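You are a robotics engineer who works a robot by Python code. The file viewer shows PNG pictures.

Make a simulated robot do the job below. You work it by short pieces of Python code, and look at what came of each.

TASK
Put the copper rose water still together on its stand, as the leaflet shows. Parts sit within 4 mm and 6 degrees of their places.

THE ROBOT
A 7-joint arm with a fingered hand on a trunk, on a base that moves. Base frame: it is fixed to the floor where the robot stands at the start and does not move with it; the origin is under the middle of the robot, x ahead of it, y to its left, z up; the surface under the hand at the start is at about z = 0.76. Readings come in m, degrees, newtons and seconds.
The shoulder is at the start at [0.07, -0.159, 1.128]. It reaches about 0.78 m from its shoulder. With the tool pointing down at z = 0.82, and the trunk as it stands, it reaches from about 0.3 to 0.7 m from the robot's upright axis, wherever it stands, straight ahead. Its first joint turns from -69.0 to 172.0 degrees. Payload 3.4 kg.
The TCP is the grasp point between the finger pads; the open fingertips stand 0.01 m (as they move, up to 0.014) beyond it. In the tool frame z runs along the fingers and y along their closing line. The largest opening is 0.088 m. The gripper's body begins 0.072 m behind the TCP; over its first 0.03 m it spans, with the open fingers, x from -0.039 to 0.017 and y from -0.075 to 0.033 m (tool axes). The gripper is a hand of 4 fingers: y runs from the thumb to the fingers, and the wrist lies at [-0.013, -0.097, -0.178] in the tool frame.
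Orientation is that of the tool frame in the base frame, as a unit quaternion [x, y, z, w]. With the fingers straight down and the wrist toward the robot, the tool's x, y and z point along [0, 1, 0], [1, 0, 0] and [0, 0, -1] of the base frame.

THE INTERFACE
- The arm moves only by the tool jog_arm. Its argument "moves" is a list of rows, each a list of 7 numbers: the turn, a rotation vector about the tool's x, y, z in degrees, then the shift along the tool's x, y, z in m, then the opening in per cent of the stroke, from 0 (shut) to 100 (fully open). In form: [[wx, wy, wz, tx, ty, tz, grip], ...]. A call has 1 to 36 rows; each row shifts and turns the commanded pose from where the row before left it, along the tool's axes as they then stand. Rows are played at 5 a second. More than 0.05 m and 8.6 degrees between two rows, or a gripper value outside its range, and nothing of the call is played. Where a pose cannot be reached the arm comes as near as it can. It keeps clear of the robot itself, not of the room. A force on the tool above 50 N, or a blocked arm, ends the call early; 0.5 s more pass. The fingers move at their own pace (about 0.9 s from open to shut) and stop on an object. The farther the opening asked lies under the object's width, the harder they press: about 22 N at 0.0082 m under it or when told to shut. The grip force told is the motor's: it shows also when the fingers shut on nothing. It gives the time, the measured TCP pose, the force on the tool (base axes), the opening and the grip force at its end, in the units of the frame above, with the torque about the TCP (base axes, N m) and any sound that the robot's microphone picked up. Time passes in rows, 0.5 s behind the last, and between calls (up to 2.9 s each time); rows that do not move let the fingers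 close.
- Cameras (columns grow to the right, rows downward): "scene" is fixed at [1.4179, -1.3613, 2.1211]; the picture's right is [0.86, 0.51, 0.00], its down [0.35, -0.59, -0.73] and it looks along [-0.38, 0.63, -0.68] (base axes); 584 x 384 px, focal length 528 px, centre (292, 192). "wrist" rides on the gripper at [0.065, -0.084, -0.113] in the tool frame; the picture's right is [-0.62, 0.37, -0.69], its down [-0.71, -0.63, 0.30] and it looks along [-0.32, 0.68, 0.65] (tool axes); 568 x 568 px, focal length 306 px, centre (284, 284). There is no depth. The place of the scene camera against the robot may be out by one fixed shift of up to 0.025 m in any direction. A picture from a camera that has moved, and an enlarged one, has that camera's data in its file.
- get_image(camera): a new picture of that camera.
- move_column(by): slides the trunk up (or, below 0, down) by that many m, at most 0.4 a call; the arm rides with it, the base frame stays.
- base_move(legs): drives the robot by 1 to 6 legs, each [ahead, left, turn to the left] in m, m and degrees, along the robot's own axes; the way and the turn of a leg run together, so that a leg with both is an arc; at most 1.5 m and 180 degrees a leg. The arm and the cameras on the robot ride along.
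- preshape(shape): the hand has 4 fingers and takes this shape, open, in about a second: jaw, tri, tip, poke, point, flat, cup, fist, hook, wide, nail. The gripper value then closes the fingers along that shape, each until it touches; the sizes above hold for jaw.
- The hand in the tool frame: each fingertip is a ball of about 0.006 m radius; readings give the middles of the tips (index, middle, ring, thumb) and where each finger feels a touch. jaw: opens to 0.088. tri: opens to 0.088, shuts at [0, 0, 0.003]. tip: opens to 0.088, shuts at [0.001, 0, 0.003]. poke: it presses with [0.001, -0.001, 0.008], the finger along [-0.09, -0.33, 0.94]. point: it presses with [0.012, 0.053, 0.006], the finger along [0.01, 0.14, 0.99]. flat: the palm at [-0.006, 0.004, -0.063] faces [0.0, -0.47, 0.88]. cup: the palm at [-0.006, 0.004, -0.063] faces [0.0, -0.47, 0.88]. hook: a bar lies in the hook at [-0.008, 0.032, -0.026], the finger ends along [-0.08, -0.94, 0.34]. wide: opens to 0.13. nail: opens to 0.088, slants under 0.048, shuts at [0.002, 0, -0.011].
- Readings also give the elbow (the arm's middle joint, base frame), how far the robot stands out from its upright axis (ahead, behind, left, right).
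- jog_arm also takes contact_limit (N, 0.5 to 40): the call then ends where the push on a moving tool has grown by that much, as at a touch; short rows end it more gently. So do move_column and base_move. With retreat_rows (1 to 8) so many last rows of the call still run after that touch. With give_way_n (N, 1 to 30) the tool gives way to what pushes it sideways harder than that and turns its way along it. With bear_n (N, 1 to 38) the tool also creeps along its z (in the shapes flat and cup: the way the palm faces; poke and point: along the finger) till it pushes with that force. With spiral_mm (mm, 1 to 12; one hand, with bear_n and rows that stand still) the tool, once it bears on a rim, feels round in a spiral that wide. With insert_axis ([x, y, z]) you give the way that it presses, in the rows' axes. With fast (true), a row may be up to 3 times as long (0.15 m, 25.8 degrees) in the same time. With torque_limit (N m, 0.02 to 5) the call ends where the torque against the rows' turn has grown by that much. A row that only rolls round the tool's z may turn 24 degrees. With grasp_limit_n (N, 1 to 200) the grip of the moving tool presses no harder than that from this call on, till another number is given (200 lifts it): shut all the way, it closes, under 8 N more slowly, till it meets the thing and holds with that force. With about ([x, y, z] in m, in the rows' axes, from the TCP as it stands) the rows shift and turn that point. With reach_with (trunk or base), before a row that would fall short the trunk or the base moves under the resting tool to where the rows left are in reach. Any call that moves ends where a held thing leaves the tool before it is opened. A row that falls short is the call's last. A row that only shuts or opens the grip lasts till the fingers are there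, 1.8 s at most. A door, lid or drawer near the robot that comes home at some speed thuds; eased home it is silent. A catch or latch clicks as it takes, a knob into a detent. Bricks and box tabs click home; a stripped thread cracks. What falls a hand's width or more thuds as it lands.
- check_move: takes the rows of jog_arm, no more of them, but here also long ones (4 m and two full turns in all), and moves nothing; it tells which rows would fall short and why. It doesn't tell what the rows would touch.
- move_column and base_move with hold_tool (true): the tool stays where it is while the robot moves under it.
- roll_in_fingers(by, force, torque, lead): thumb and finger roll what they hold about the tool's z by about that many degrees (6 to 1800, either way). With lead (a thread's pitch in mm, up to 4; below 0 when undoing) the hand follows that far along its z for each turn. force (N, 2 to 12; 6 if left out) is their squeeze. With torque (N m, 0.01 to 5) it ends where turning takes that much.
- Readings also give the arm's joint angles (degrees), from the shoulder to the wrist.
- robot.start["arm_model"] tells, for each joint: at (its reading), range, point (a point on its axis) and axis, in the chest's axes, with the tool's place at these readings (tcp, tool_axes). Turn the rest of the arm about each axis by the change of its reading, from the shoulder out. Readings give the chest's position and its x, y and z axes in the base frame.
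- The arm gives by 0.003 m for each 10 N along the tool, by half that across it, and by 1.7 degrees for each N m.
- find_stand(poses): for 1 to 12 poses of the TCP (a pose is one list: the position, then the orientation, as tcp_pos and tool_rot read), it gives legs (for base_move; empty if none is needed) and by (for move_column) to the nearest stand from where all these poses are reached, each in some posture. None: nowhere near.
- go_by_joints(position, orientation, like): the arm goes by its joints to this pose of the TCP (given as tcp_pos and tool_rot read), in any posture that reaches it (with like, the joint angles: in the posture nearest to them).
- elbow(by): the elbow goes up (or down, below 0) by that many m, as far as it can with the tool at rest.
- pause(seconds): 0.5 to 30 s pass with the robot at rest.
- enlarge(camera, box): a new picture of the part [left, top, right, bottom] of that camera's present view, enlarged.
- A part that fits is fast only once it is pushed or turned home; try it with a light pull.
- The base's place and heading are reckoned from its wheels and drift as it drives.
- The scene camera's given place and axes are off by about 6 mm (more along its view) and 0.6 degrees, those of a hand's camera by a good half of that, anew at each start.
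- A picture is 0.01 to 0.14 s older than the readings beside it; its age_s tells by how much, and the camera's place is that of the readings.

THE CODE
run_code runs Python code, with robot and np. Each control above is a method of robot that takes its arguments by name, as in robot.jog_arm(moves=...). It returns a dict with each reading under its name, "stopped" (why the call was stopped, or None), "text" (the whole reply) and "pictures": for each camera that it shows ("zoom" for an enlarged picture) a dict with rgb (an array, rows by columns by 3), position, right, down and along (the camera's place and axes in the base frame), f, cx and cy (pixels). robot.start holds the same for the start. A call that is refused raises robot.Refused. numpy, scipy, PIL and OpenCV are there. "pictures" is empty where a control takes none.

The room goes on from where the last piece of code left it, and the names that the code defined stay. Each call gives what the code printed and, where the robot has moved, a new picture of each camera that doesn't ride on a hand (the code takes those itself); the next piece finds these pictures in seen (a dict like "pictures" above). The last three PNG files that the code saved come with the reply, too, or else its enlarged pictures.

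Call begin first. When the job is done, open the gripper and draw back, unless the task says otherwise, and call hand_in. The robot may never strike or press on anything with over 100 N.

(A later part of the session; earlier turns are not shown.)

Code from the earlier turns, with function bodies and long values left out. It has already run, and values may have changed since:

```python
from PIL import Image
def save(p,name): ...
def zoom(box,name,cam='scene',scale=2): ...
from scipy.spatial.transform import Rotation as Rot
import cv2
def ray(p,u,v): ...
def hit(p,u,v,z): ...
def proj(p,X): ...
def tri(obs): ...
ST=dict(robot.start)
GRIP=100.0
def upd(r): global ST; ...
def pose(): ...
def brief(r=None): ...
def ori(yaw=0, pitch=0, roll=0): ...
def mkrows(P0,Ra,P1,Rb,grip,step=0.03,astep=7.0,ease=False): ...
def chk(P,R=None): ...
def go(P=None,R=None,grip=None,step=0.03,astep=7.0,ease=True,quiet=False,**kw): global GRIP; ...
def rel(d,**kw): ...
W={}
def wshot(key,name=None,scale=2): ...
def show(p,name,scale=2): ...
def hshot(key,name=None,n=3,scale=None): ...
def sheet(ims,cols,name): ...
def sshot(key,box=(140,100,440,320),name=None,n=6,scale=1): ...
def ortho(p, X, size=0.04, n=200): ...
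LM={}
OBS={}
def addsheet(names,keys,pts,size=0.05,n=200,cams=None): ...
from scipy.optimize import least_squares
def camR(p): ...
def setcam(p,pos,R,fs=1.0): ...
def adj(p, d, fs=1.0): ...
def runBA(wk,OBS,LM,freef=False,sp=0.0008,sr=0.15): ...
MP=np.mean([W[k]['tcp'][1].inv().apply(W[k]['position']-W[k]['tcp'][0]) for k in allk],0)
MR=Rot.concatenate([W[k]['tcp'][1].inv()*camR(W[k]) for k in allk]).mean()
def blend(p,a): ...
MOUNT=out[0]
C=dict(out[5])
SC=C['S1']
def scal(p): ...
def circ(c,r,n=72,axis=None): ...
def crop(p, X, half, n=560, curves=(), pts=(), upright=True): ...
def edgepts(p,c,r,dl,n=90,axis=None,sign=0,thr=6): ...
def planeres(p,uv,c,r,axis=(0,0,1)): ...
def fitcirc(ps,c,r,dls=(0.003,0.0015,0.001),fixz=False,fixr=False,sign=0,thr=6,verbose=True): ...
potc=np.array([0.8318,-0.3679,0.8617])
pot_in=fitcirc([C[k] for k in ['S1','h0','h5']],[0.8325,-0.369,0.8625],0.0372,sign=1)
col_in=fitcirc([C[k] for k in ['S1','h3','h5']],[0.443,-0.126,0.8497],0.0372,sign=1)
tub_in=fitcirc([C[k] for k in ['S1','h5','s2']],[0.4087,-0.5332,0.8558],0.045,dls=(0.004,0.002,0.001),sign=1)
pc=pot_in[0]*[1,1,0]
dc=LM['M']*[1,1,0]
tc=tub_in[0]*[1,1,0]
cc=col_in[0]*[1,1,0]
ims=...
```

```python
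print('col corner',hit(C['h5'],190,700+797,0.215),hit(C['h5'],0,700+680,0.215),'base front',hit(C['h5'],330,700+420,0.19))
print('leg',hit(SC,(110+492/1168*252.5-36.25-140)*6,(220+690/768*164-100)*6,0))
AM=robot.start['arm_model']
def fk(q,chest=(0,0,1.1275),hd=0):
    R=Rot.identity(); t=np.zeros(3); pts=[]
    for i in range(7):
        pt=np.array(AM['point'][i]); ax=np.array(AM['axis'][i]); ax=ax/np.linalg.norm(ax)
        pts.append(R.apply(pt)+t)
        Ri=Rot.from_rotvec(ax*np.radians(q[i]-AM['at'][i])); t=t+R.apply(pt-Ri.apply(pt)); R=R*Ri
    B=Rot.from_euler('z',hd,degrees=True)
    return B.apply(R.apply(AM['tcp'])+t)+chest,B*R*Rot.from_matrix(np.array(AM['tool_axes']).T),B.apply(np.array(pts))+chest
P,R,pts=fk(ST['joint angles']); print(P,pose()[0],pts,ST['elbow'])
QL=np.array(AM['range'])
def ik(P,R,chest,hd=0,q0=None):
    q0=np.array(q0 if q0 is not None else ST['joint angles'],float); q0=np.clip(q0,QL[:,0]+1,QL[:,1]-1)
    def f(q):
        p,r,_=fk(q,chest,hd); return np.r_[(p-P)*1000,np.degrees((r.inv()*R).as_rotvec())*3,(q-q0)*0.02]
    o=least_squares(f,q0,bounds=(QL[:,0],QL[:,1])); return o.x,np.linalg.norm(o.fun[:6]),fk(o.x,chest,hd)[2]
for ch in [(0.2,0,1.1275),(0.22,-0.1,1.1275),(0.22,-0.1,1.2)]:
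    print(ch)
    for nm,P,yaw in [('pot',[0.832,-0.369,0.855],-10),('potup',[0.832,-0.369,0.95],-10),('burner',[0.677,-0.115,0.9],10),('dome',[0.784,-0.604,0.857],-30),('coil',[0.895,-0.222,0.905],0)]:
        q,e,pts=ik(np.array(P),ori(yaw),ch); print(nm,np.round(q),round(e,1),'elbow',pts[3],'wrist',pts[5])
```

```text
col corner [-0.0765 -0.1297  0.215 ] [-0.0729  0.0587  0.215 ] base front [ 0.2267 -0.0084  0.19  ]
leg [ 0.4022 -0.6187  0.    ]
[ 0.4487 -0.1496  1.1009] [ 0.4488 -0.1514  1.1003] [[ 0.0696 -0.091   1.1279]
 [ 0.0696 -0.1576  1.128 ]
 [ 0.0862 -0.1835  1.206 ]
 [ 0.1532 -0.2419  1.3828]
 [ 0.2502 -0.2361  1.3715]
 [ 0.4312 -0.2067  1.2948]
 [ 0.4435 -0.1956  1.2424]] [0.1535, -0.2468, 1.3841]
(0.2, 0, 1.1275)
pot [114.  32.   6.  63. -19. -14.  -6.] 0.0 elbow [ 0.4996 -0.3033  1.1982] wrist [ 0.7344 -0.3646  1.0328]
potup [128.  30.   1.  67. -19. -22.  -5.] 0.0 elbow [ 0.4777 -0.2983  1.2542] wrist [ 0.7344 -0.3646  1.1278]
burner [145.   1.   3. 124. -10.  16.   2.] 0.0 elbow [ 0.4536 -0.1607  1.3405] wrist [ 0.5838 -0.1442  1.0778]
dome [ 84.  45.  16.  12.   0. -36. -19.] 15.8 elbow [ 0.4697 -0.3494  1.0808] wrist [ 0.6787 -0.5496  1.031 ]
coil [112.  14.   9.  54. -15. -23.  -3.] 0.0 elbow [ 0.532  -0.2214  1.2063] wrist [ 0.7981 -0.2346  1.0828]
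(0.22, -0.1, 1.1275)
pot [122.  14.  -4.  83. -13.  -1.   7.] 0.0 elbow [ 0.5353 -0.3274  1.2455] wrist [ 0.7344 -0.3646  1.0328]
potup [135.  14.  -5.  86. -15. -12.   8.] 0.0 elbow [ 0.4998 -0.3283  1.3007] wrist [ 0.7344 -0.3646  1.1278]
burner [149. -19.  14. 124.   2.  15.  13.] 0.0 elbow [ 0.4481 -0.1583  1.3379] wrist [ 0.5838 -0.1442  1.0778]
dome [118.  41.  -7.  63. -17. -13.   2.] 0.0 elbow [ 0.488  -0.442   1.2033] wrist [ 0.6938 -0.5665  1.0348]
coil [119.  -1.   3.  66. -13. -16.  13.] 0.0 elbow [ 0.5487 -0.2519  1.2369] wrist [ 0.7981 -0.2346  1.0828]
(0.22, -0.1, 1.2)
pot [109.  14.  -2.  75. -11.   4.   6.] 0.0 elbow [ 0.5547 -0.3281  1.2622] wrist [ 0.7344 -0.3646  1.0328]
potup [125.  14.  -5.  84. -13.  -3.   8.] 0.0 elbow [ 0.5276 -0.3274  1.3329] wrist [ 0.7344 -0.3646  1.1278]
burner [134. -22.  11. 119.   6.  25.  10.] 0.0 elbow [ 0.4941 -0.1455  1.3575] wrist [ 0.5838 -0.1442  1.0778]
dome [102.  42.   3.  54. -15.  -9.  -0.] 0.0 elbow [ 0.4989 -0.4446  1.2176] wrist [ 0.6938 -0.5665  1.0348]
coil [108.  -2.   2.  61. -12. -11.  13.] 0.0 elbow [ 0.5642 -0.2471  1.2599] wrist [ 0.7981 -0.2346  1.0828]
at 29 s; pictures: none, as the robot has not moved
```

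```python
# world <- odometry correction
TW=[np.zeros(3),Rot.identity()]
def opose(): return np.array(ST['tcp_pos'],float),Rot.from_quat(ST['tool_rot'])
def pose():
    P,R=opose(); return TW[1].apply(P)+TW[0],TW[1]*R
MADJ=adj(setcam(W['h0'],MP,MR),MOUNT); CP=MADJ['position']; CR=camR(MADJ)   # true camera in tool frame
def toworld(p,T=None):
    T=T or TW; return setcam(p,T[1].apply(p['position'])+T[0],T[1]*camR(p))
def hs(key,name=None,n=3):
    p=hshot(key,name,n) if n>1 else wshot(key,name)
    p['tcp']=opose(); p['odo']=adj(blend(p,.5),MOUNT); C[key]=toworld(p['odo']); return C[key]
def toolof(c):
    R=camR(c)*CR.inv(); return c['position']-R.apply(CP),R
REF={}
for (k,n),uv in OBS.items():
    if k in C and (k,n) not in [('h5','A'),('h5','B')]: REF.setdefault(n,[]).append(C[k])
def feat(img):
    g=cv2.GaussianBlur(img.astype(np.float32),(0,0),1.5)
    gx=cv2.Sobel(g,cv2.CV_32F,1,0); gy=cv2.Sobel(g,cv2.CV_32F,0,1)
    a=(gx*gx-gy*gy).sum(2); b=(2*gx*gy).sum(2); m=(gx*gx+gy*gy).sum(2)
    w=1/(m+150); return np.dstack([a*w,b*w]).astype(np.float32)
TS={'H':0.034,'T':0.04,'F':0.032,'K':0.028,'M':0.030,'P':0.024,'G':0.026,'N':0.02}
ACTIVE=['A','B','C','D','E','L1','H','T','P','K','M','F','G','N']
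def match(c,n,search=0.012):
    X=LM[n]; uv=proj(c,X); H,Wd=c['rgb'].shape[:2]
    if (X-c['position'])@c['along']<0.05 or not(15<uv[0]<Wd-15 and 15<uv[1]<H-15): return None
    ts=TS.get(n,0.026); nt=int(ts*4000); ns=nt+2*int(search*4000)
    I=feat(ortho(c,X,ns/4000,ns)); best=None
    for r in REF[n]:
        T=feat(ortho(r,X,nt/4000,nt)); M=cv2.matchTemplate(I,T,cv2.TM_CCORR_NORMED)
        _,s,_,(a,b)=cv2.minMaxLoc(M)
        if a in(0,M.shape[1]-1) or b in (0,M.shape[0]-1): continue
        da=.5*(M[b,a-1]-M[b,a+1])/(M[b,a-1]-2*M[b,a]+M[b,a+1]); db=.5*(M[b-1,a]-M[b+1,a])/(M[b-1,a]-2*M[b,a]+M[b+1,a])
        o=np.array([a+da-(ns-nt)/2,-(b+db-(ns-nt)/2),0])/4000
        if best is None or s>best[0]: best=(s,o)
    return best
def locate(key,search=0.012,smin=0.62,update=True,free=True,verbose=True):
    c=C[key]=toworld(W[key]['odo']); ob={}
    for n in ACTIVE:
        m=match(c,n,search)
        if m and m[0]>smin: ob[n]=(proj(c,LM[n]+m[1]),m[0],m[1])
    if verbose: print('matches',{n:(round(v[1],2),list(np.round(v[2][:2]*1000,1))) for n,v in ob.items()})
    if len(ob)<2: print('too few landmarks'); return c
    o0=c['position']; sx,sy=(0.01,1.0) if free else (0.0005,0.05)
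    def mk(x):
        Rz=Rot.from_euler('z',x[2]); T=[o0+[x[0],x[1],0]-Rz.apply(o0),Rz]; return T,adj(toworld(c,T),x[3:9])
    def f(x):
        q=mk(x)[1]; return np.r_[np.concatenate([(proj(q,LM[n])-v[0])/0.7 for n,v in ob.items()]),x[:2]/sx,x[2]/np.radians(sy),x[3:6]/0.0005,x[6:9]/np.radians(0.09)]
    x=least_squares(f,np.zeros(9),loss='soft_l1',f_scale=1.5,x_scale=1e-3).x
    x=least_squares(f,x,loss='cauchy',f_scale=2,x_scale=1e-3).x
    T,q=mk(x); C[key]=q; q['ob']=ob
    if verbose: print('shift mm',np.round(x[:2]*1000,2),'yaw',round(np.degrees(x[2]),3),'noise',np.round(x[3:6]*1000,2),np.round(np.degrees(x[6:]),2),'res',{n:round(float(np.linalg.norm(proj(q,LM[n])-v[0])),1) for n,v in ob.items()})
    if update: TW[0]=T[1].apply(TW[0])+T[0]; TW[1]=T[1]*TW[1]
    return q
go([0.45,-0.15,1.12],ori(0,-10,0))
r=upd(robot.base_move(legs=[[0.2,-0.05,0]])); brief(); print(r['robot x, y, heading'])
upd(robot.pause(seconds=0.7))
hs('a1','a.png'); locate('a1',search=0.02); print(TW[0],TW[1].as_rotvec(degrees=True))
```

```text
t 29.9 pos [0.4493, -0.1507, 1.1199] rot [0.705, 0.704, -0.062, -0.061] F [0.7, 0.2, -0.2] T [-0.01, -0.01, -0.01] open 0.0877 gf 0.1 stop None
   err mm [-0.7 -0.7 -0.1] deg 0.12 q [169.5, 36.0, 26.6, 112.3, -55.9, -56.5, 42.2]
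t 31.9 pos [0.6464, -0.2002, 1.1186] rot [0.705, 0.704, -0.063, -0.063] F [-0.2, -0.2, 0.5] T [0.01, 0.04, 0.0] open 0.0877 gf 0.0 stop None
[0.1929, -0.0461, -0.3]
matches {'B': (0.8, [np.float64(-3.9), np.float64(0.0)]), 'C': (0.74, [np.float64(-3.9), np.float64(-0.3)]), 'L1': (0.89, [np.float64(-4.1), np.float64(0.2)]), 'T': (0.73, [np.float64(-4.3), np.float64(-0.1)]), 'P': (0.84, [np.float64(-4.0), np.float64(-0.3)]), 'K': (0.81, [np.float64(-4.2), np.float64(-0.1)]), 'M': (0.84, [np.float64(-4.5), np.float64(0.0)])}
shift mm [ 3.72 -0.22] yaw 0.073 noise [ 0.06 -0.02 -0.06] [0.02 0.01 0.01] res {'B': 0.3, 'C': 0.1, 'L1': 0.1, 'T': 0.4, 'P': 0.1, 'K': 0.1, 'M': 0.0}
[ 0.0036 -0.001   0.    ] [0.     0.     0.0726]
at 33 s; pictures: scene, a.png
```

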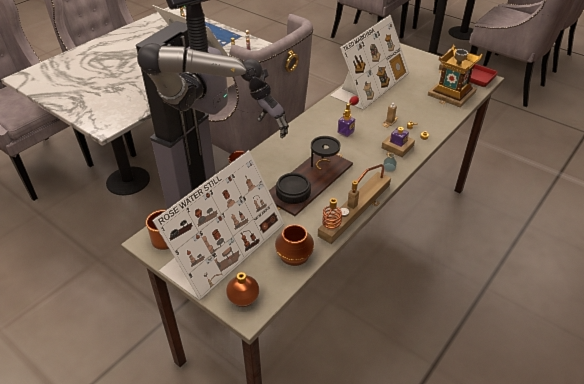

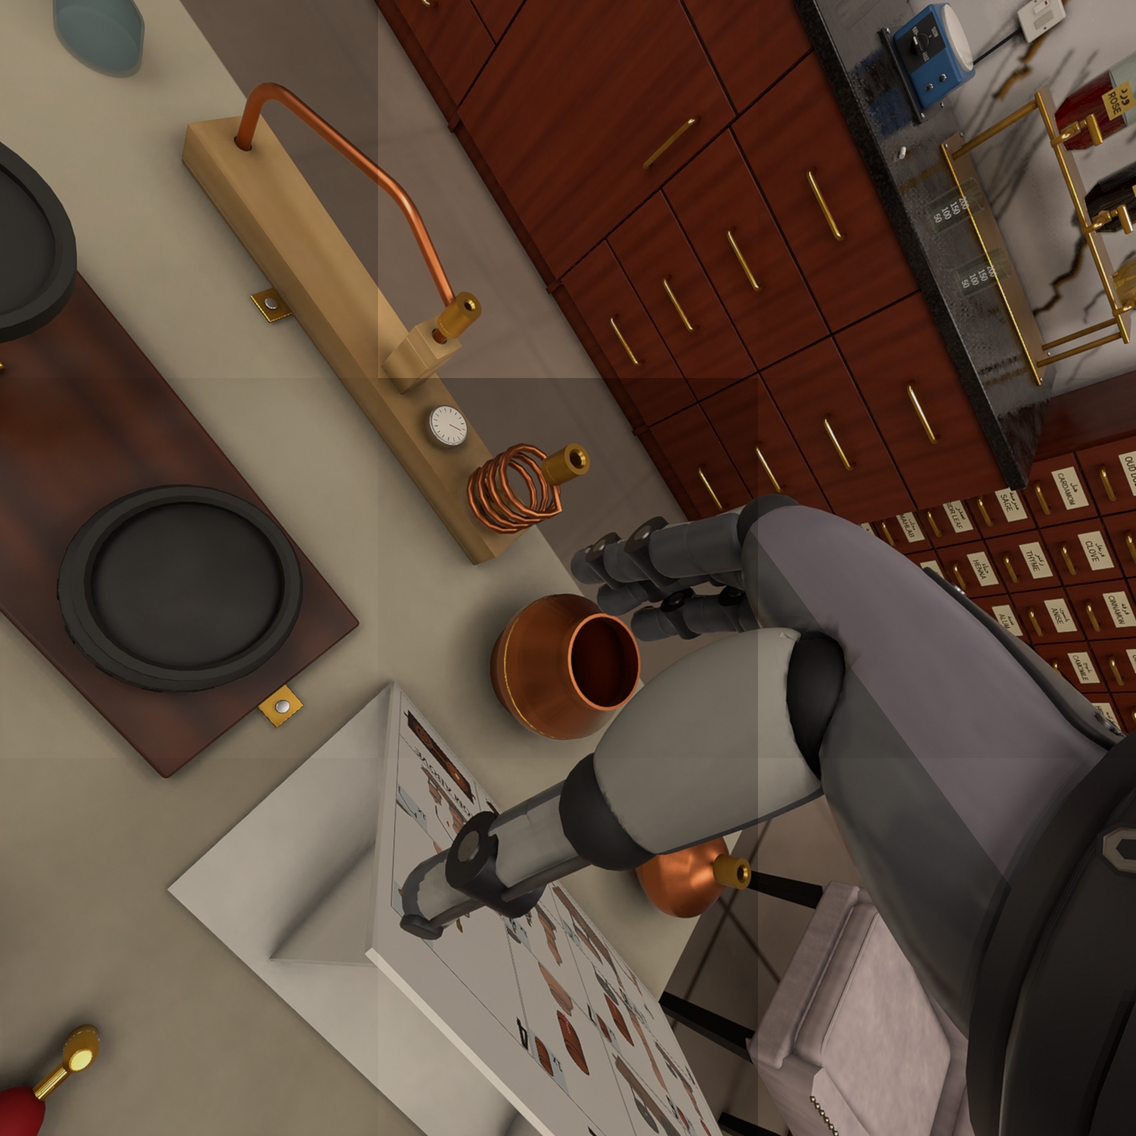

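```python
def grip(g,n=1,**kw):
    global GRIP
    GRIP=g; r=upd(robot.jog_arm(moves=[[0,0,0,0,0,0,float(g)]]*n,**kw)); return r
def tips(): print('open',ST['opening'],'gf',ST['grasp_force'],np.round(np.array(ST['fingertips'])*1000,1).tolist(),{k:v for k,v in ST.items() if 'touch' in k or 'feel' in k})
for sh in ['wide','tip','tri']:
    upd(robot.preshape(shape=sh)); print(sh); tips()
    for g in ([85,74,60] if sh=='wide' else [90,60,30,15,100]):
        grip(g); tips()
GRIP=100
c=C['a1']
bur=fitcirc([C[k] for k in ['a1']],[0.677,-0.1148,0.8138],0.052,dls=(0.0025,0.0015),sign=1,thr=1.5,fixz=True)
def stretch(img,lo=20,hi=80): return np.clip((img.astype(float)-lo)/(hi-lo)*255,0,255).astype(np.uint8)
ims=[]
for k in ['S1','a1','h1','h4']:
    im=stretch(ortho(C[k],[0.677,-0.1148,0.8138],0.14,700))
    for rr in (0.052,0.060):
        for P in circ([0,0,0],rr,36): cv2.circle(im,(int(350+P[0]*5000),int(350-P[1]*5000)),1,(0,255,0),-1)
    ims.append(Image.fromarray(im))
sheet(ims,2,'a.png')
```

```text
wide
open 0.1199 gf 0.2 [[4.9, 68.1, -8.4], [-8.8, 67.3, -8.8], [-22.6, 69.3, -12.7], [0.0, -70.1, -11.0]] {}
open 0.1102 gf 0.1 [[4.9, 60.7, -4.6], [-9.7, 60.9, -3.0], [-23.3, 60.8, -6.3], [-0.4, -62.8, -4.5]] {}
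open 0.0962 gf 0.0 [[5.5, 52.6, 0.2], [-8.8, 54.1, 1.6], [-23.2, 55.2, -1.6], [-0.7, -55.7, -1.0]] {}
open 0.0777 gf 0.1 [[5.1, 45.4, 2.5], [-8.4, 45.4, 2.2], [-22.8, 45.0, 0.6], [0.1, -46.1, 2.4]] {}
tip
open 0.0793 gf 0.0 [[0.4, 44.9, 2.3], [-6.6, -3.0, -36.3], [-21.1, -6.0, -41.6], [-0.1, -50.6, 1.0]] {}
open 0.0783 gf 0.2 [[0.0, 45.0, 3.3], [-7.2, -2.6, -40.2], [-21.6, -6.1, -46.2], [0.3, -47.1, 2.2]] {}
open 0.0491 gf 0.0 [[0.1, 32.2, 3.1], [-7.2, -2.6, -40.2], [-21.2, -5.8, -47.2], [-0.5, -32.1, 1.0]] {}
open 0.0232 gf 0.2 [[-0.1, 17.3, 3.4], [-7.2, -2.6, -40.2], [-21.2, -5.8, -47.2], [1.3, -19.3, 2.5]] {}
open 0.0135 gf 0.0 [[0.4, 11.8, 2.6], [-7.4, -3.1, -39.1], [-20.8, -6.2, -47.1], [0.4, -12.3, 1.9]] {}
open 0.0761 gf 0.2 [[-0.1, 49.3, 2.0], [-7.4, -3.1, -39.1], [-20.8, -6.2, -47.1], [-0.3, -50.2, 0.6]] {}
tri
open 0.081 gf 0.1 [[6.9, 48.8, 3.2], [-7.8, 46.2, 4.1], [-20.8, -6.2, -47.1], [-0.3, -50.2, 0.6]] {}
open 0.0794 gf 0.1 [[6.9, 45.4, 5.2], [-7.8, 45.0, 4.2], [-21.3, -5.9, -47.8], [0.0, -40.2, 4.7]] {}
open 0.0522 gf 0.1 [[7.1, 33.0, 2.6], [-6.6, 31.8, 2.6], [-21.4, -6.3, -47.5], [-0.9, -32.4, 3.1]] {}
open 0.0276 gf 0.1 [[7.3, 18.8, 2.4], [-6.5, 18.8, 3.7], [-21.2, -6.7, -45.4], [0.3, -18.7, 1.0]] {}
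open 0.0141 gf 0.1 [[7.7, 13.0, 2.9], [-6.8, 12.7, 3.0], [-21.2, -6.7, -45.4], [0.3, -11.1, 1.9]] {}
open 0.0876 gf 0.0 [[7.2, 48.8, 2.2], [-6.2, 49.8, 3.2], [-21.2, -6.7, -45.4], [0.4, -49.9, 1.0]] {}
circle [ 0.6771 -0.1148  0.8138] r 0.05279 [(88, 0.34)]
at 56 s; pictures: scene, a.png
```

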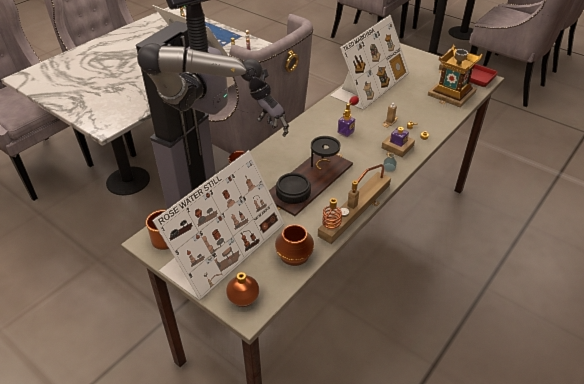

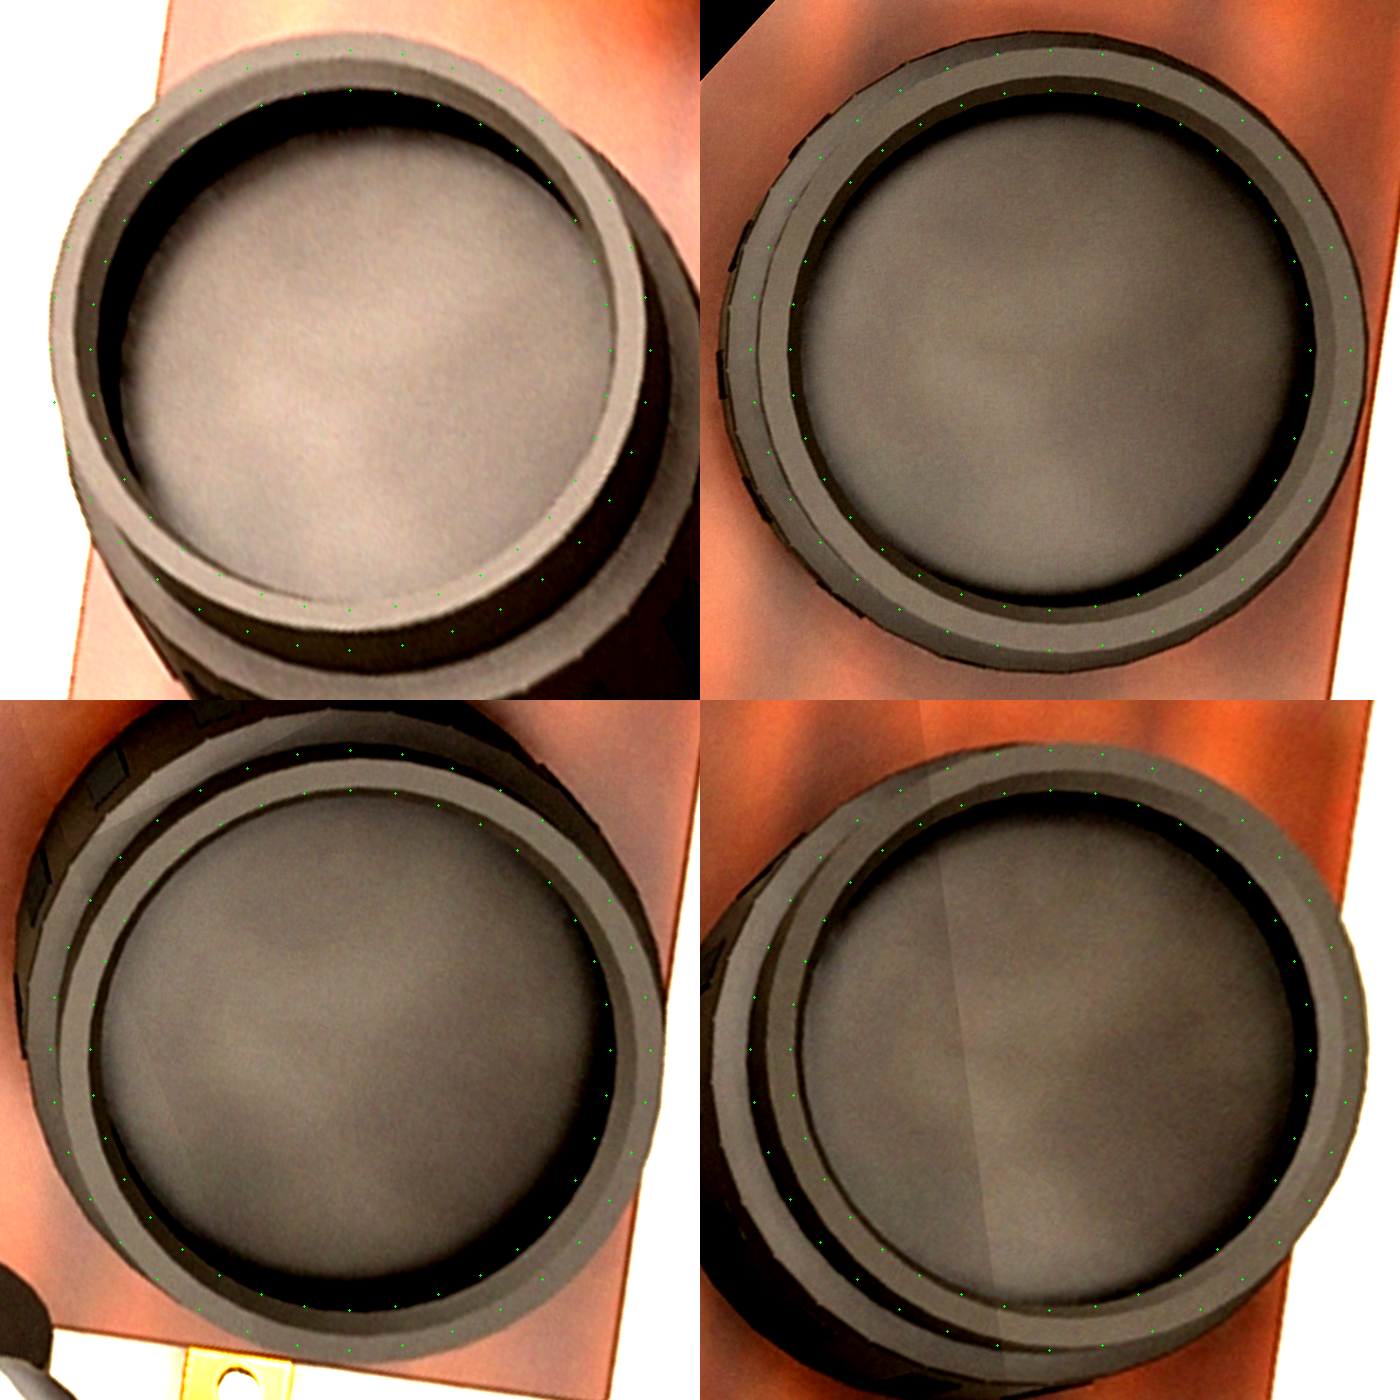

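```python
bur=fitcirc([C[k] for k in ['S1','a1','h1','h2','h4','h5']],[0.6768,-0.1148,0.817],0.0545,dls=(0.001,0.0008),sign=1,thr=1.0)
bur2=fitcirc([C[k] for k in ['S1','a1','h1','h2','h4','h5']],bur[0],0.060,dls=(0.001,0.0008),sign=-1,thr=1.0)
ring=fitcirc([C[k] for k in ['S1','h0','h1','h2','h5']],[0.7072,0.0828,0.879],0.0525,dls=(0.001,0.0008),sign=1,thr=1.0)
fitcirc([C['a1'],SC],pot_in[0],0.0372,sign=1)
print(chk([0.832,-0.369,1.0],ori(-10)))
go([0.80,-0.33,1.10],ori(-10)); print(ST['elbow'])
go([0.832,-0.369,0.93],ori(-10)); print(ST['elbow'])
upd(robot.pause(seconds=0.5))
hs('a2','a.png'); locate('a2'); tips()
```

```text
circle [ 0.6784 -0.115   0.818 ] r 0.05431 [(89, 0.06), (90, 0.05), (90, 0.05), (86, 0.06), (69, 0.07), (74, 0.05)]
circle [ 0.6785 -0.115   0.8181] r 0.05988 [(51, 0.06), (89, 0.05), (63, 0.08), (77, 0.08), (59, 0.07), (67, 0.06)]
circle [0.7072 0.0828 0.8782] r 0.05233 [(86, 0.09), (65, 0.05), (78, 0.04), (68, 0.1), (56, 0.07)]
circle [ 0.8319 -0.3689  0.8623] r 0.03712 [(90, 0.07), (90, 0.06)]
every row is in reach
fingertips at the last pose, as now bent (base frame): [[0.878, -0.371, 0.998], [0.876, -0.385, 0.998], [0.819, -0.389, 1.047], [0.779, -0.36, 1.0]]
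t 58.6 pos [0.7954, -0.328, 1.1005] rot [0.768, 0.641, 0.0, 0.001] F [0.3, 0.5, 0.0] T [0.06, 0.04, -0.02] open 0.0876 gf 0.1 stop None
   err mm [-0.6  2.1  0.5] deg 0.26 q [145.2, 40.9, 30.3, 80.4, -69.1, -50.9, 33.9]
[0.4097, -0.3804, 1.2942]
t 60.7 pos [0.8309, -0.3715, 0.9298] rot [0.765, 0.644, 0.0, 0.0] F [0.1, 0.3, 0.2] T [0.04, 0.02, -0.03] open 0.0876 gf 0.1 stop None
   err mm [ 2.9 -2.4 -0.2] deg 0.26 q [122.4, 41.1, 27.0, 72.6, -73.1, -29.8, 33.8]
[0.4627, -0.3802, 1.2249]
matches {}
too few landmarks
open 0.0876 gf 0.1 [[6.6, 49.3, 2.1], [-6.2, 49.8, 3.2], [-21.2, -6.7, -45.4], [0.4, -49.9, 1.0]] {}
at 61 s; pictures: scene, a.png
```

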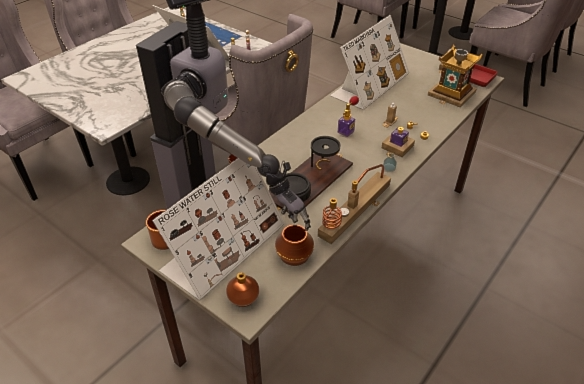

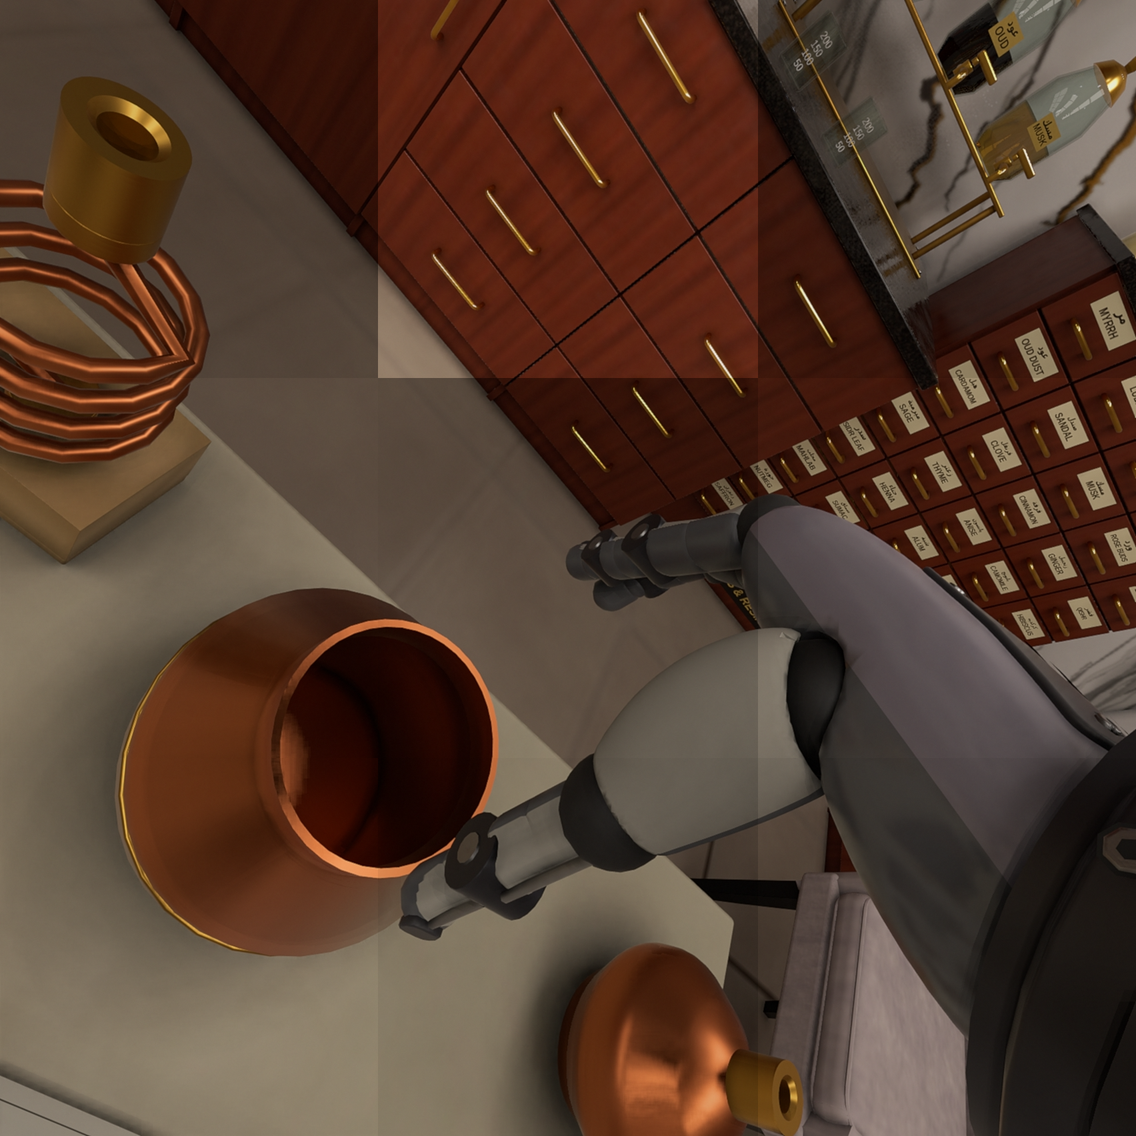

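```python
def mv(P=None,R=None,frm=None,grip=None,step=0.03,astep=7.0,ease=True,hold=0,quiet=False,**kw):
    global GRIP,CMD
    if grip is not None: GRIP=grip
    P0,Ra=frm if frm is not None else CMD
    P=P0 if P is None else np.array(P,float); R=Ra if R is None else R
    rows=mkrows(P0,Ra,P,R,GRIP,step,astep,ease)+[[0,0,0,0,0,0,float(GRIP)]]*hold
    for i in range(0,len(rows),36):
        r=upd(robot.jog_arm(moves=rows[i:i+36],**kw))
        if r['stopped']: break
    P1,R1=pose()
    CMD=(P,R) if not r['stopped'] else (P1,R1)
    if not quiet or r['stopped']:
        print('t',r['t'],'world',np.round(P1,4),'err',np.round((P1-P)*1000,1),'deg',round(np.degrees((R1.inv()*R).magnitude()),2),'F',r.get('mean force',r['force']),'T',r['ft_torque'],'open',r['opening'],'gf',r['grasp_force'],'q',np.round(r['joint angles']).astype(int).tolist(),'stop',r['stopped'])
        extra=[l for l in r['text'].split('\n') if l.split(':')[0] not in ('t','tcp_pos','tool_rot','force','mean force','ft_torque','opening','grasp_force','shape','fingertips','joint angles','elbow','trunk travel left (down, up)','robot x, y, heading','stands out','chest position','chest axes')]
        if extra: print('   ',extra)
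    return r
def dmv(d,**kw): return mv(CMD[0]+np.array(d,float),**kw)
pc,_=fitcirc([C['a2']],pot_in[0],0.03715,sign=1,fixr=True)
fitcirc([C['a2']],pot_in[0],0.03715,sign=1,fixz=True)
CMD=toolof(C['a2']); print(CMD[0],pose()[0])
mv([pc[0],pc[1],0.875],ori(-10),step=0.02,hold=2)
hs('a3','a.png'); pc,_=fitcirc([C['a3']],pot_in[0],0.03715,sign=1,fixr=True); T=toolof(C['a3']); print('pot rim in tool',T[1].inv().apply(pc-T[0])*1000)
z=zoom([250,180,347,270],'b.png',scale=1.5)
```

```text
circle [ 0.8324 -0.3699  0.8627] r 0.03715 [(87, 0.03)]
circle [ 0.8325 -0.37    0.8625] r 0.03719 [(87, 0.03)]
[ 0.8348 -0.3708  0.9307] [ 0.8348 -0.3714  0.9297]
t 62.6 world [ 0.8317 -0.3679  0.8763] err [-0.7  2.   1.3] deg 0.26 F [0.34, -0.18, -0.4] T [0.01, 0.04, 0.04] open 0.0876 gf 0.1 q [116, 39, 25, 72, -79, -23, 42] stop None
    ["joints allow a turn about the tool's z of: [80.0, 0.0]"]
circle [ 0.8326 -0.369   0.863 ] r 0.03715 [(51, 0.03)]
pot rim in tool [-0.6212  1.2575 12.7079]
at 63 s; pictures: scene, a.png, b.png
```

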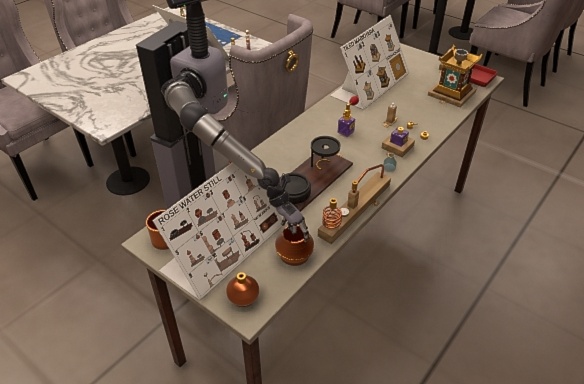

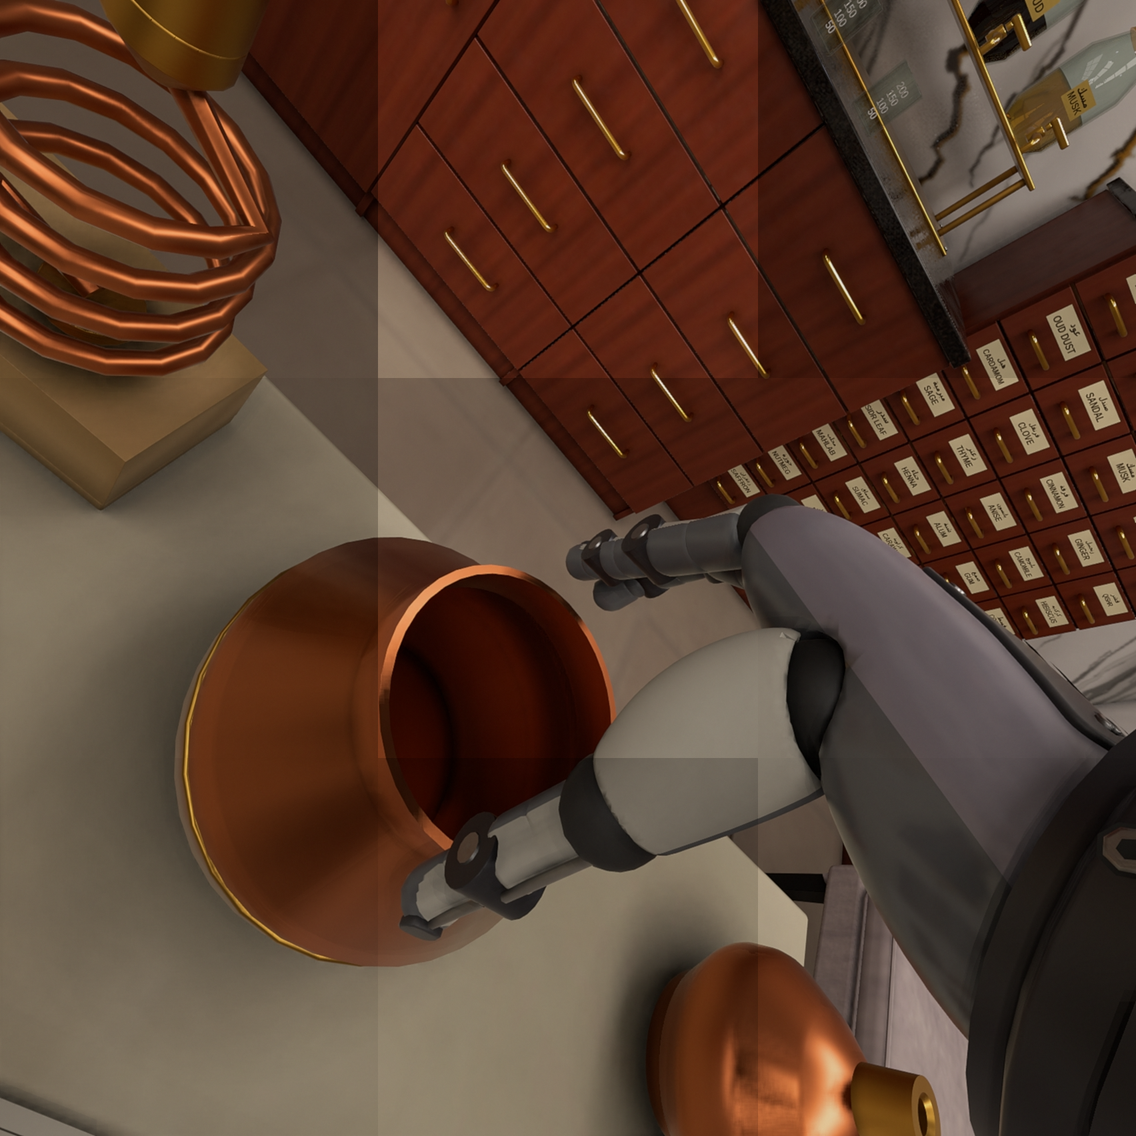

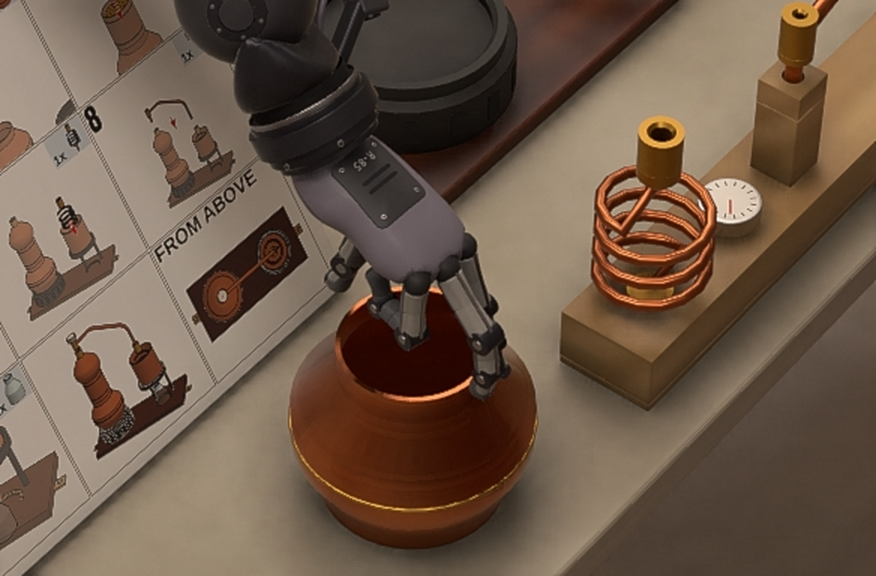

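```python
def tmv(d,**kw): return mv(CMD[0]+CMD[1].apply(np.array(d,float)),**kw)
tmv([-0.0006,0.001,0.0195],step=0.005,contact_limit=5,hold=2)
f0=upd(robot.pause(seconds=1))['mean force']; print(f0)
r=grip(0,grasp_limit_n=25); tips(); print(r['text'])
hs('a4'); pc,_=fitcirc([C['a4']],pot_in[0],0.03715,sign=1,fixr=True); T=toolof(C['a4']); print('pot rim in tool',T[1].inv().apply(pc-T[0])*1000)
dmv([0,0,0.015],step=0.004,hold=4); tips()
hs('a5','a.png')
z=zoom([250,180,347,270],'b.png',scale=1.5)
```

```text
t 64.4 world [ 0.8308 -0.3707  0.8545] err [-2.5 -0.1 -1. ] deg 0.26 F [0.47, 0.09, 0.71] T [0.0, -0.02, -0.03] open 0.0882 gf 0.1 q [113, 38, 24, 70, -79, -20, 43] stop None
    ['touch: [[0.0058, 0.0387, -0.009], -, -, -]', "joints allow a turn about the tool's z of: [80.0, 0.0]"]
[0.53, 0.11, 0.48]
open 0.076 gf 21.7 [[8.3, 46.5, 2.2], [-7.1, 44.4, 3.6], [-20.9, -6.6, -48.0], [1.8, -42.2, 3.1]] {'touch': [[0.0069, 0.0405, -0.009], [-0.0073, 0.0397, 0.0043], None, [0.0006, -0.0376, -0.0049]]}
t: 66.4
tcp_pos: [0.8262, -0.3693, 0.8547]
tool_rot: [0.768, 0.641, -0.001, 0.0]
force: [-1.5, 0.6, 1.1]
mean force: [0.11, 0.13, 0.25]
ft_torque: [0.0, -0.01, 0.0]
opening: 0.076
grasp_force: 21.7
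shape: tri
fingertips: [[0.0083, 0.0465, 0.0022], [-0.0071, 0.0444, 0.0036], [-0.0209, -0.0066, -0.048], [0.0018, -0.0422, 0.0031]]
touch: [[0.0069, 0.0405, -0.009], [-0.0073, 0.0397, 0.0043], -, [0.0006, -0.0376, -0.0049]]
joint angles: [112.8, 38.3, 24.2, 70.6, -79.1, -20.2, 43.1]
elbow: [0.4816, -0.3726, 1.1952]
joints allow a turn about the tool's z of: [80.0, 0.0]
trunk travel left (down, up): [-0.75, 0.09]
robot x, y, heading: [0.193, -0.0462, -0.3]
stands out: [0.695, 0.246, 0.246, 0.397]
chest position: [0.1946, -0.0504, 1.1297]
chest axes: [[1.0, -0.0024, -0.0004], [0.0024, 1.0, 0.0013], [0.0004, -0.0013, 1.0]]
circle [ 0.8321 -0.3689  0.8628] r 0.03715 [(45, 0.03)]
pot rim in tool [ 0.5197  1.9487 -7.7002]
t 68.6 world [ 0.8324 -0.3707  0.8688] err [-0.9 -0.1 -1.7] deg 0.34 F [-0.03, -0.1, -4.03] T [0.0, 0.02, 0.02] open 0.0764 gf 22.2 q [115, 39, 25, 71, -78, -22, 41] stop None
    ['touch: [[0.0075, 0.0391, -0.0049], [-0.0085, 0.0386, 0.0038], -, [-0.0005, -0.0391, -0.0033]]', "joints allow a turn about the tool's z of: [80.0, 0.0]"]
open 0.0764 gf 22.2 [[7.0, 45.2, 3.6], [-8.6, 42.2, 4.5], [-22.7, -4.5, -55.0], [0.0, -42.6, 1.8]] {'touch': [[0.0075, 0.0391, -0.0049], [-0.0085, 0.0386, 0.0038], None, [-0.0005, -0.0391, -0.0033]]}
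at 69 s; pictures: scene, a.png, b.png
```

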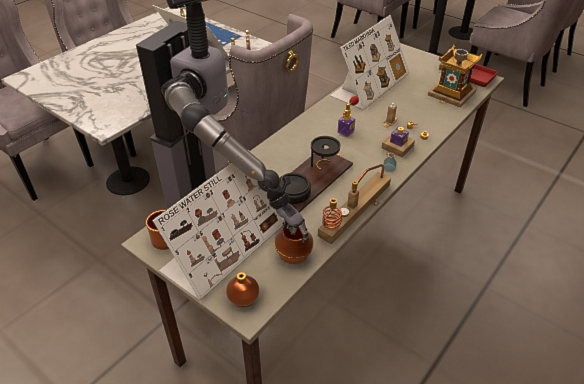

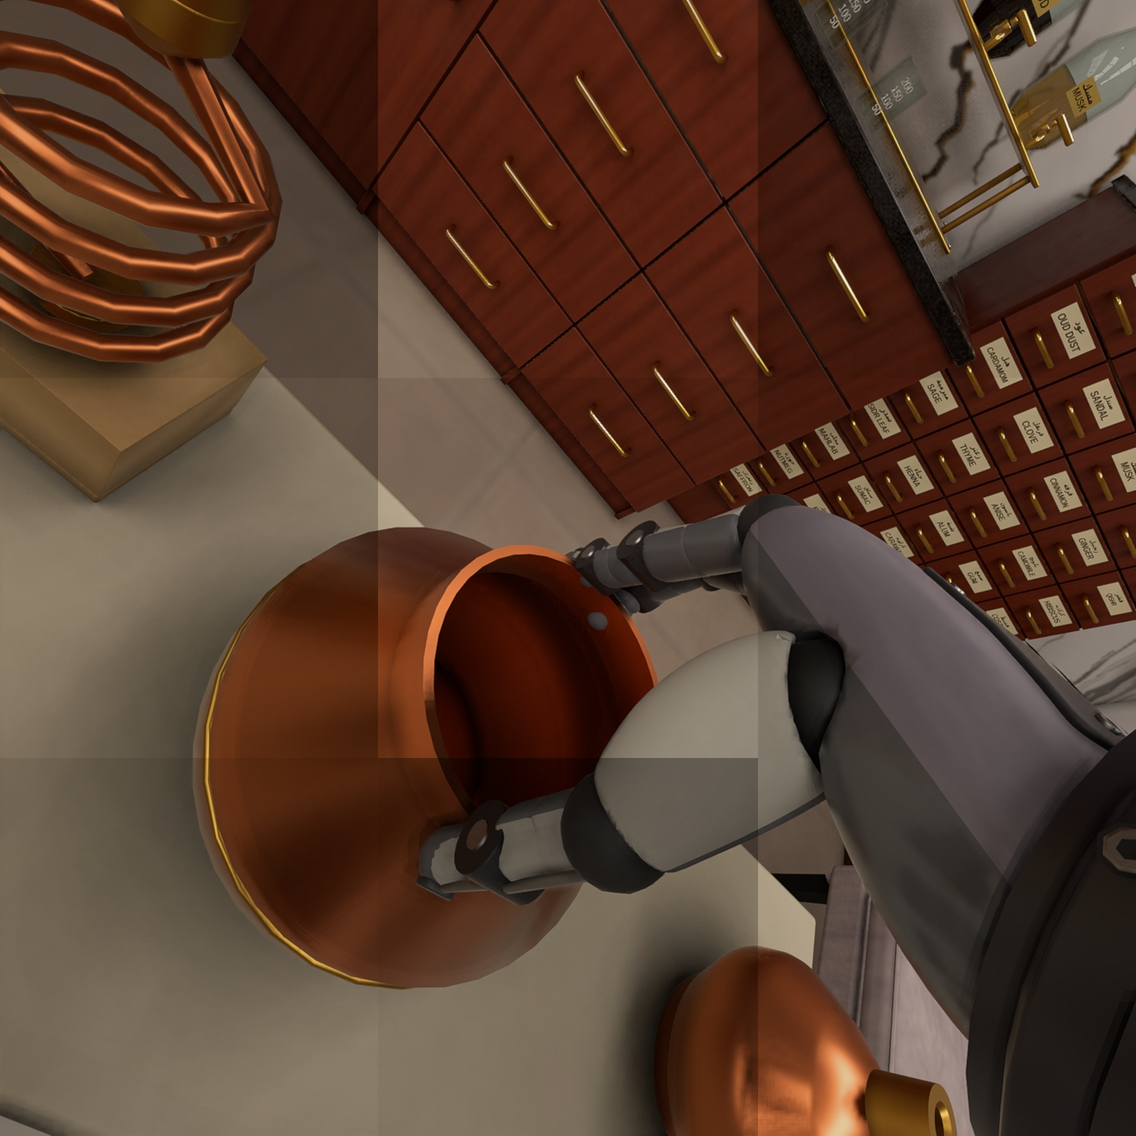

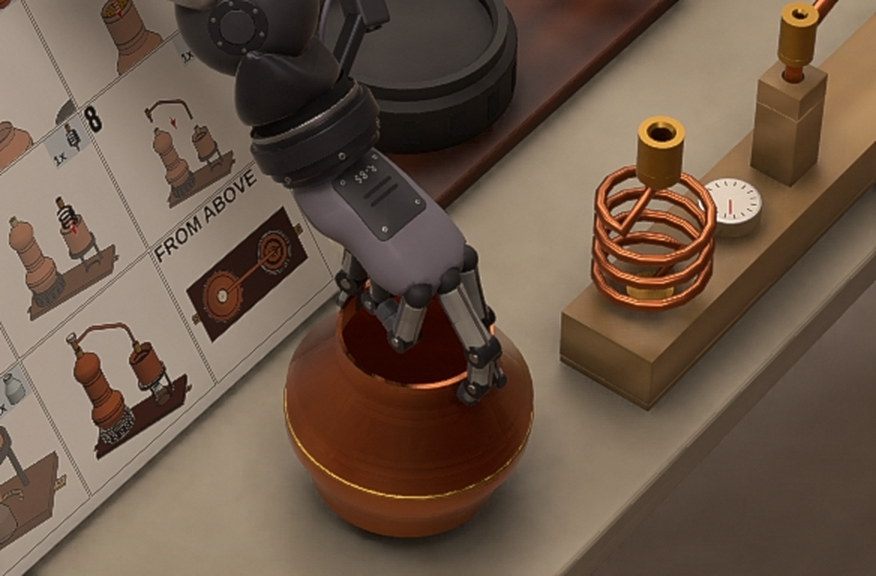

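```python
def axof(t): 
    return Rot.from_rotvec([t[0],t[1],0]).apply([0,0,1.])
def ridgepts(p,c,r,dl,n=90,axis=None,thr=8):
    P0=circ(c,r,n,axis); uv0=proj(p,P0); tg=np.roll(uv0,-1,0)-np.roll(uv0,1,0); nr=np.c_[tg[:,1],-tg[:,0]]; nr/=np.linalg.norm(nr,axis=1)[:,None]
    D=np.linalg.norm(np.array(c)-p['position']); L=dl*p['f']/D; s=np.linspace(-L,L,41)
    uv=uv0[:,None]+nr[:,None]*s[None,:,None]; H,Wd=p['rgb'].shape[:2]
    I=cv2.remap(np.asarray(p['rgb']).astype(np.float32),(uv[...,0]-.5).astype(np.float32),(uv[...,1]-.5).astype(np.float32),cv2.INTER_CUBIC)
    from scipy.ndimage import gaussian_filter1d
    g=I[...,1]-I[...,2]*0.8; res=[]
    for i in range(n):
        if uv[i].min()<2 or uv[i,:,0].max()>Wd-2 or uv[i,:,1].max()>H-2: continue
        y=gaussian_filter1d(g[i],2.0); j=int(np.argmax(y))
        if j<4 or j>36 or y[j]-max(y[0],y[-1])<thr: continue
        w=np.clip(y-(y[j]+max(y[0],y[-1]))/2,0,None); res.append((uv[i]*w[:,None]).sum(0)/w.sum())
    return np.array(res).reshape(-1,2)
def pixres(p,uv,c,r,ax):
    # distance (mm at object) from points to the projected circle
    if len(uv)==0: return np.zeros(0)
    Q=proj(p,circ(c,r,360,ax)); d=((uv[:,None]-Q[None])**2).sum(2); j=d.argmin(1)
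    t=Q[(j+1)%360]-Q[j-1]; t/=np.linalg.norm(t,axis=1)[:,None]; e=uv-Q[j]
    return (e[:,0]*t[:,1]-e[:,1]*t[:,0])*((np.array(c)-p['position'])@p['along'])/p['f']*1000
def fitobj(ps,c,model,t=(0,0),dls=(0.003,0.0015,0.0008),thr=5,tiltsd=10,verbose=True):
    # model: list of (dz, r, kind) kind: +1/-1/0 edge sign, 'g' gold ridge
    x=np.r_[c,t].astype(float); x0=x.copy()
    for dl in dls:
        ax=axof(x[3:]); E=[]
        for p in ps:
            for dz,r,k in model:
                e=ridgepts(p,x[:3]+ax*dz,r,max(dl,0.002),axis=ax) if k=='g' else edgepts(p,x[:3]+ax*dz,r,dl,axis=ax,sign=k,thr=thr)
                E.append((p,dz,r,e))
        def f(y):
            a=axof(y[3:]); return np.r_[np.concatenate([pixres(p,e,y[:3]+a*dz,r,a) for p,dz,r,e in E]),(y[3:]-x0[3:])/np.radians(tiltsd)*0.3,(y[:3]-x0[:3])*10]
        x=least_squares(f,x,loss='cauchy',f_scale=0.15,x_scale=1e-3,diff_step=None).x
    ax=axof(x[3:])
    if verbose: print('obj',x[:3],'axis xy deg',np.round(np.degrees(ax[:2]),2),[(len(e),round(float(np.median(np.abs(pixres(p,e,x[:3]+ax*dz,r,ax)))),2)) for p,dz,r,e in E if len(e)])
    return x[:3],ax
def fitband(ps,cxy,z,r,kind='g',dls=(0.003,0.002)):
    x=np.array([z,r])
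    for dl in dls:
        E=[ridgepts(p,[cxy[0],cxy[1],x[0]],x[1],dl) if kind=='g' else edgepts(p,[cxy[0],cxy[1],x[0]],x[1],dl,sign=kind) for p in ps]
        x=least_squares(lambda y:np.concatenate([pixres(p,e,[cxy[0],cxy[1],y[0]],y[1],None) for p,e in zip(ps,E)]),x,loss='cauchy',f_scale=0.15,x_scale=1e-3).x
    print('band z,r',x,[(len(e),round(float(np.median(np.abs(pixres(p,e,[cxy[0],cxy[1],x[0]],x[1],None)))),2)) for p,e in zip(ps,E) if len(e)]); return x
b=fitband([SC,C['h0'],C['h5'],C['a1']],pot_in[0],0.808,0.0645)
POT=[(0,0.03715,1),(b[0]-0.8625,b[1],'g')]
def sz(X,half=48):
    u,v=proj(SC,X)/6+[140,100]; u,v=int(round(u)),int(round(v))
    return scal(robot.enlarge(camera='scene',box=[u-half,v-int(half*384/584),u+half,v+int(half*384/584)])['pictures']['zoom'])
T=toolof(C['a5'])
pc,ax=fitobj([C['a5']],T[0]+[0,0,0.006],POT); print('in tool',T[1].inv().apply(pc-T[0])*1000,np.degrees(T[1].inv().apply(ax)))
s=sz(pc-[0,0,0.04]); pc2,ax2=fitobj([s],pc,POT); pc2,ax2=fitobj([s,C['a5']],pc,POT)
def wire(c,ax,model): return [circ(c+ax*m[0],m[1],72,ax) for m in model]
sheet([crop(q,pc-[0,0,0.04],0.09,700,curves=wire(pc,ax,POT+[(-0.1025,0.05)]))['im'] for q in (C['a5'],s)],2,'a.png')
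```

```text
band z,r [0.807  0.0639] [(40, 0.14), (25, 0.07), (14, 0.18), (29, 0.21)]
obj [ 0.8341 -0.3713  0.874 ] axis xy deg [2.72 1.31] [(46, 0.03), (26, 0.13)]
in tool [-0.4813  1.6876 -5.4614] [  1.832    2.2134 -57.2237]
obj [ 0.8335 -0.3707  0.875 ] axis xy deg [3.01 0.79] [(51, 0.06), (36, 0.08)]
obj [ 0.8336 -0.3709  0.875 ] axis xy deg [2.36 1.37] [(51, 0.12), (38, 0.25), (42, 0.11), (26, 0.15)]
at 69 s; pictures: a.png
```

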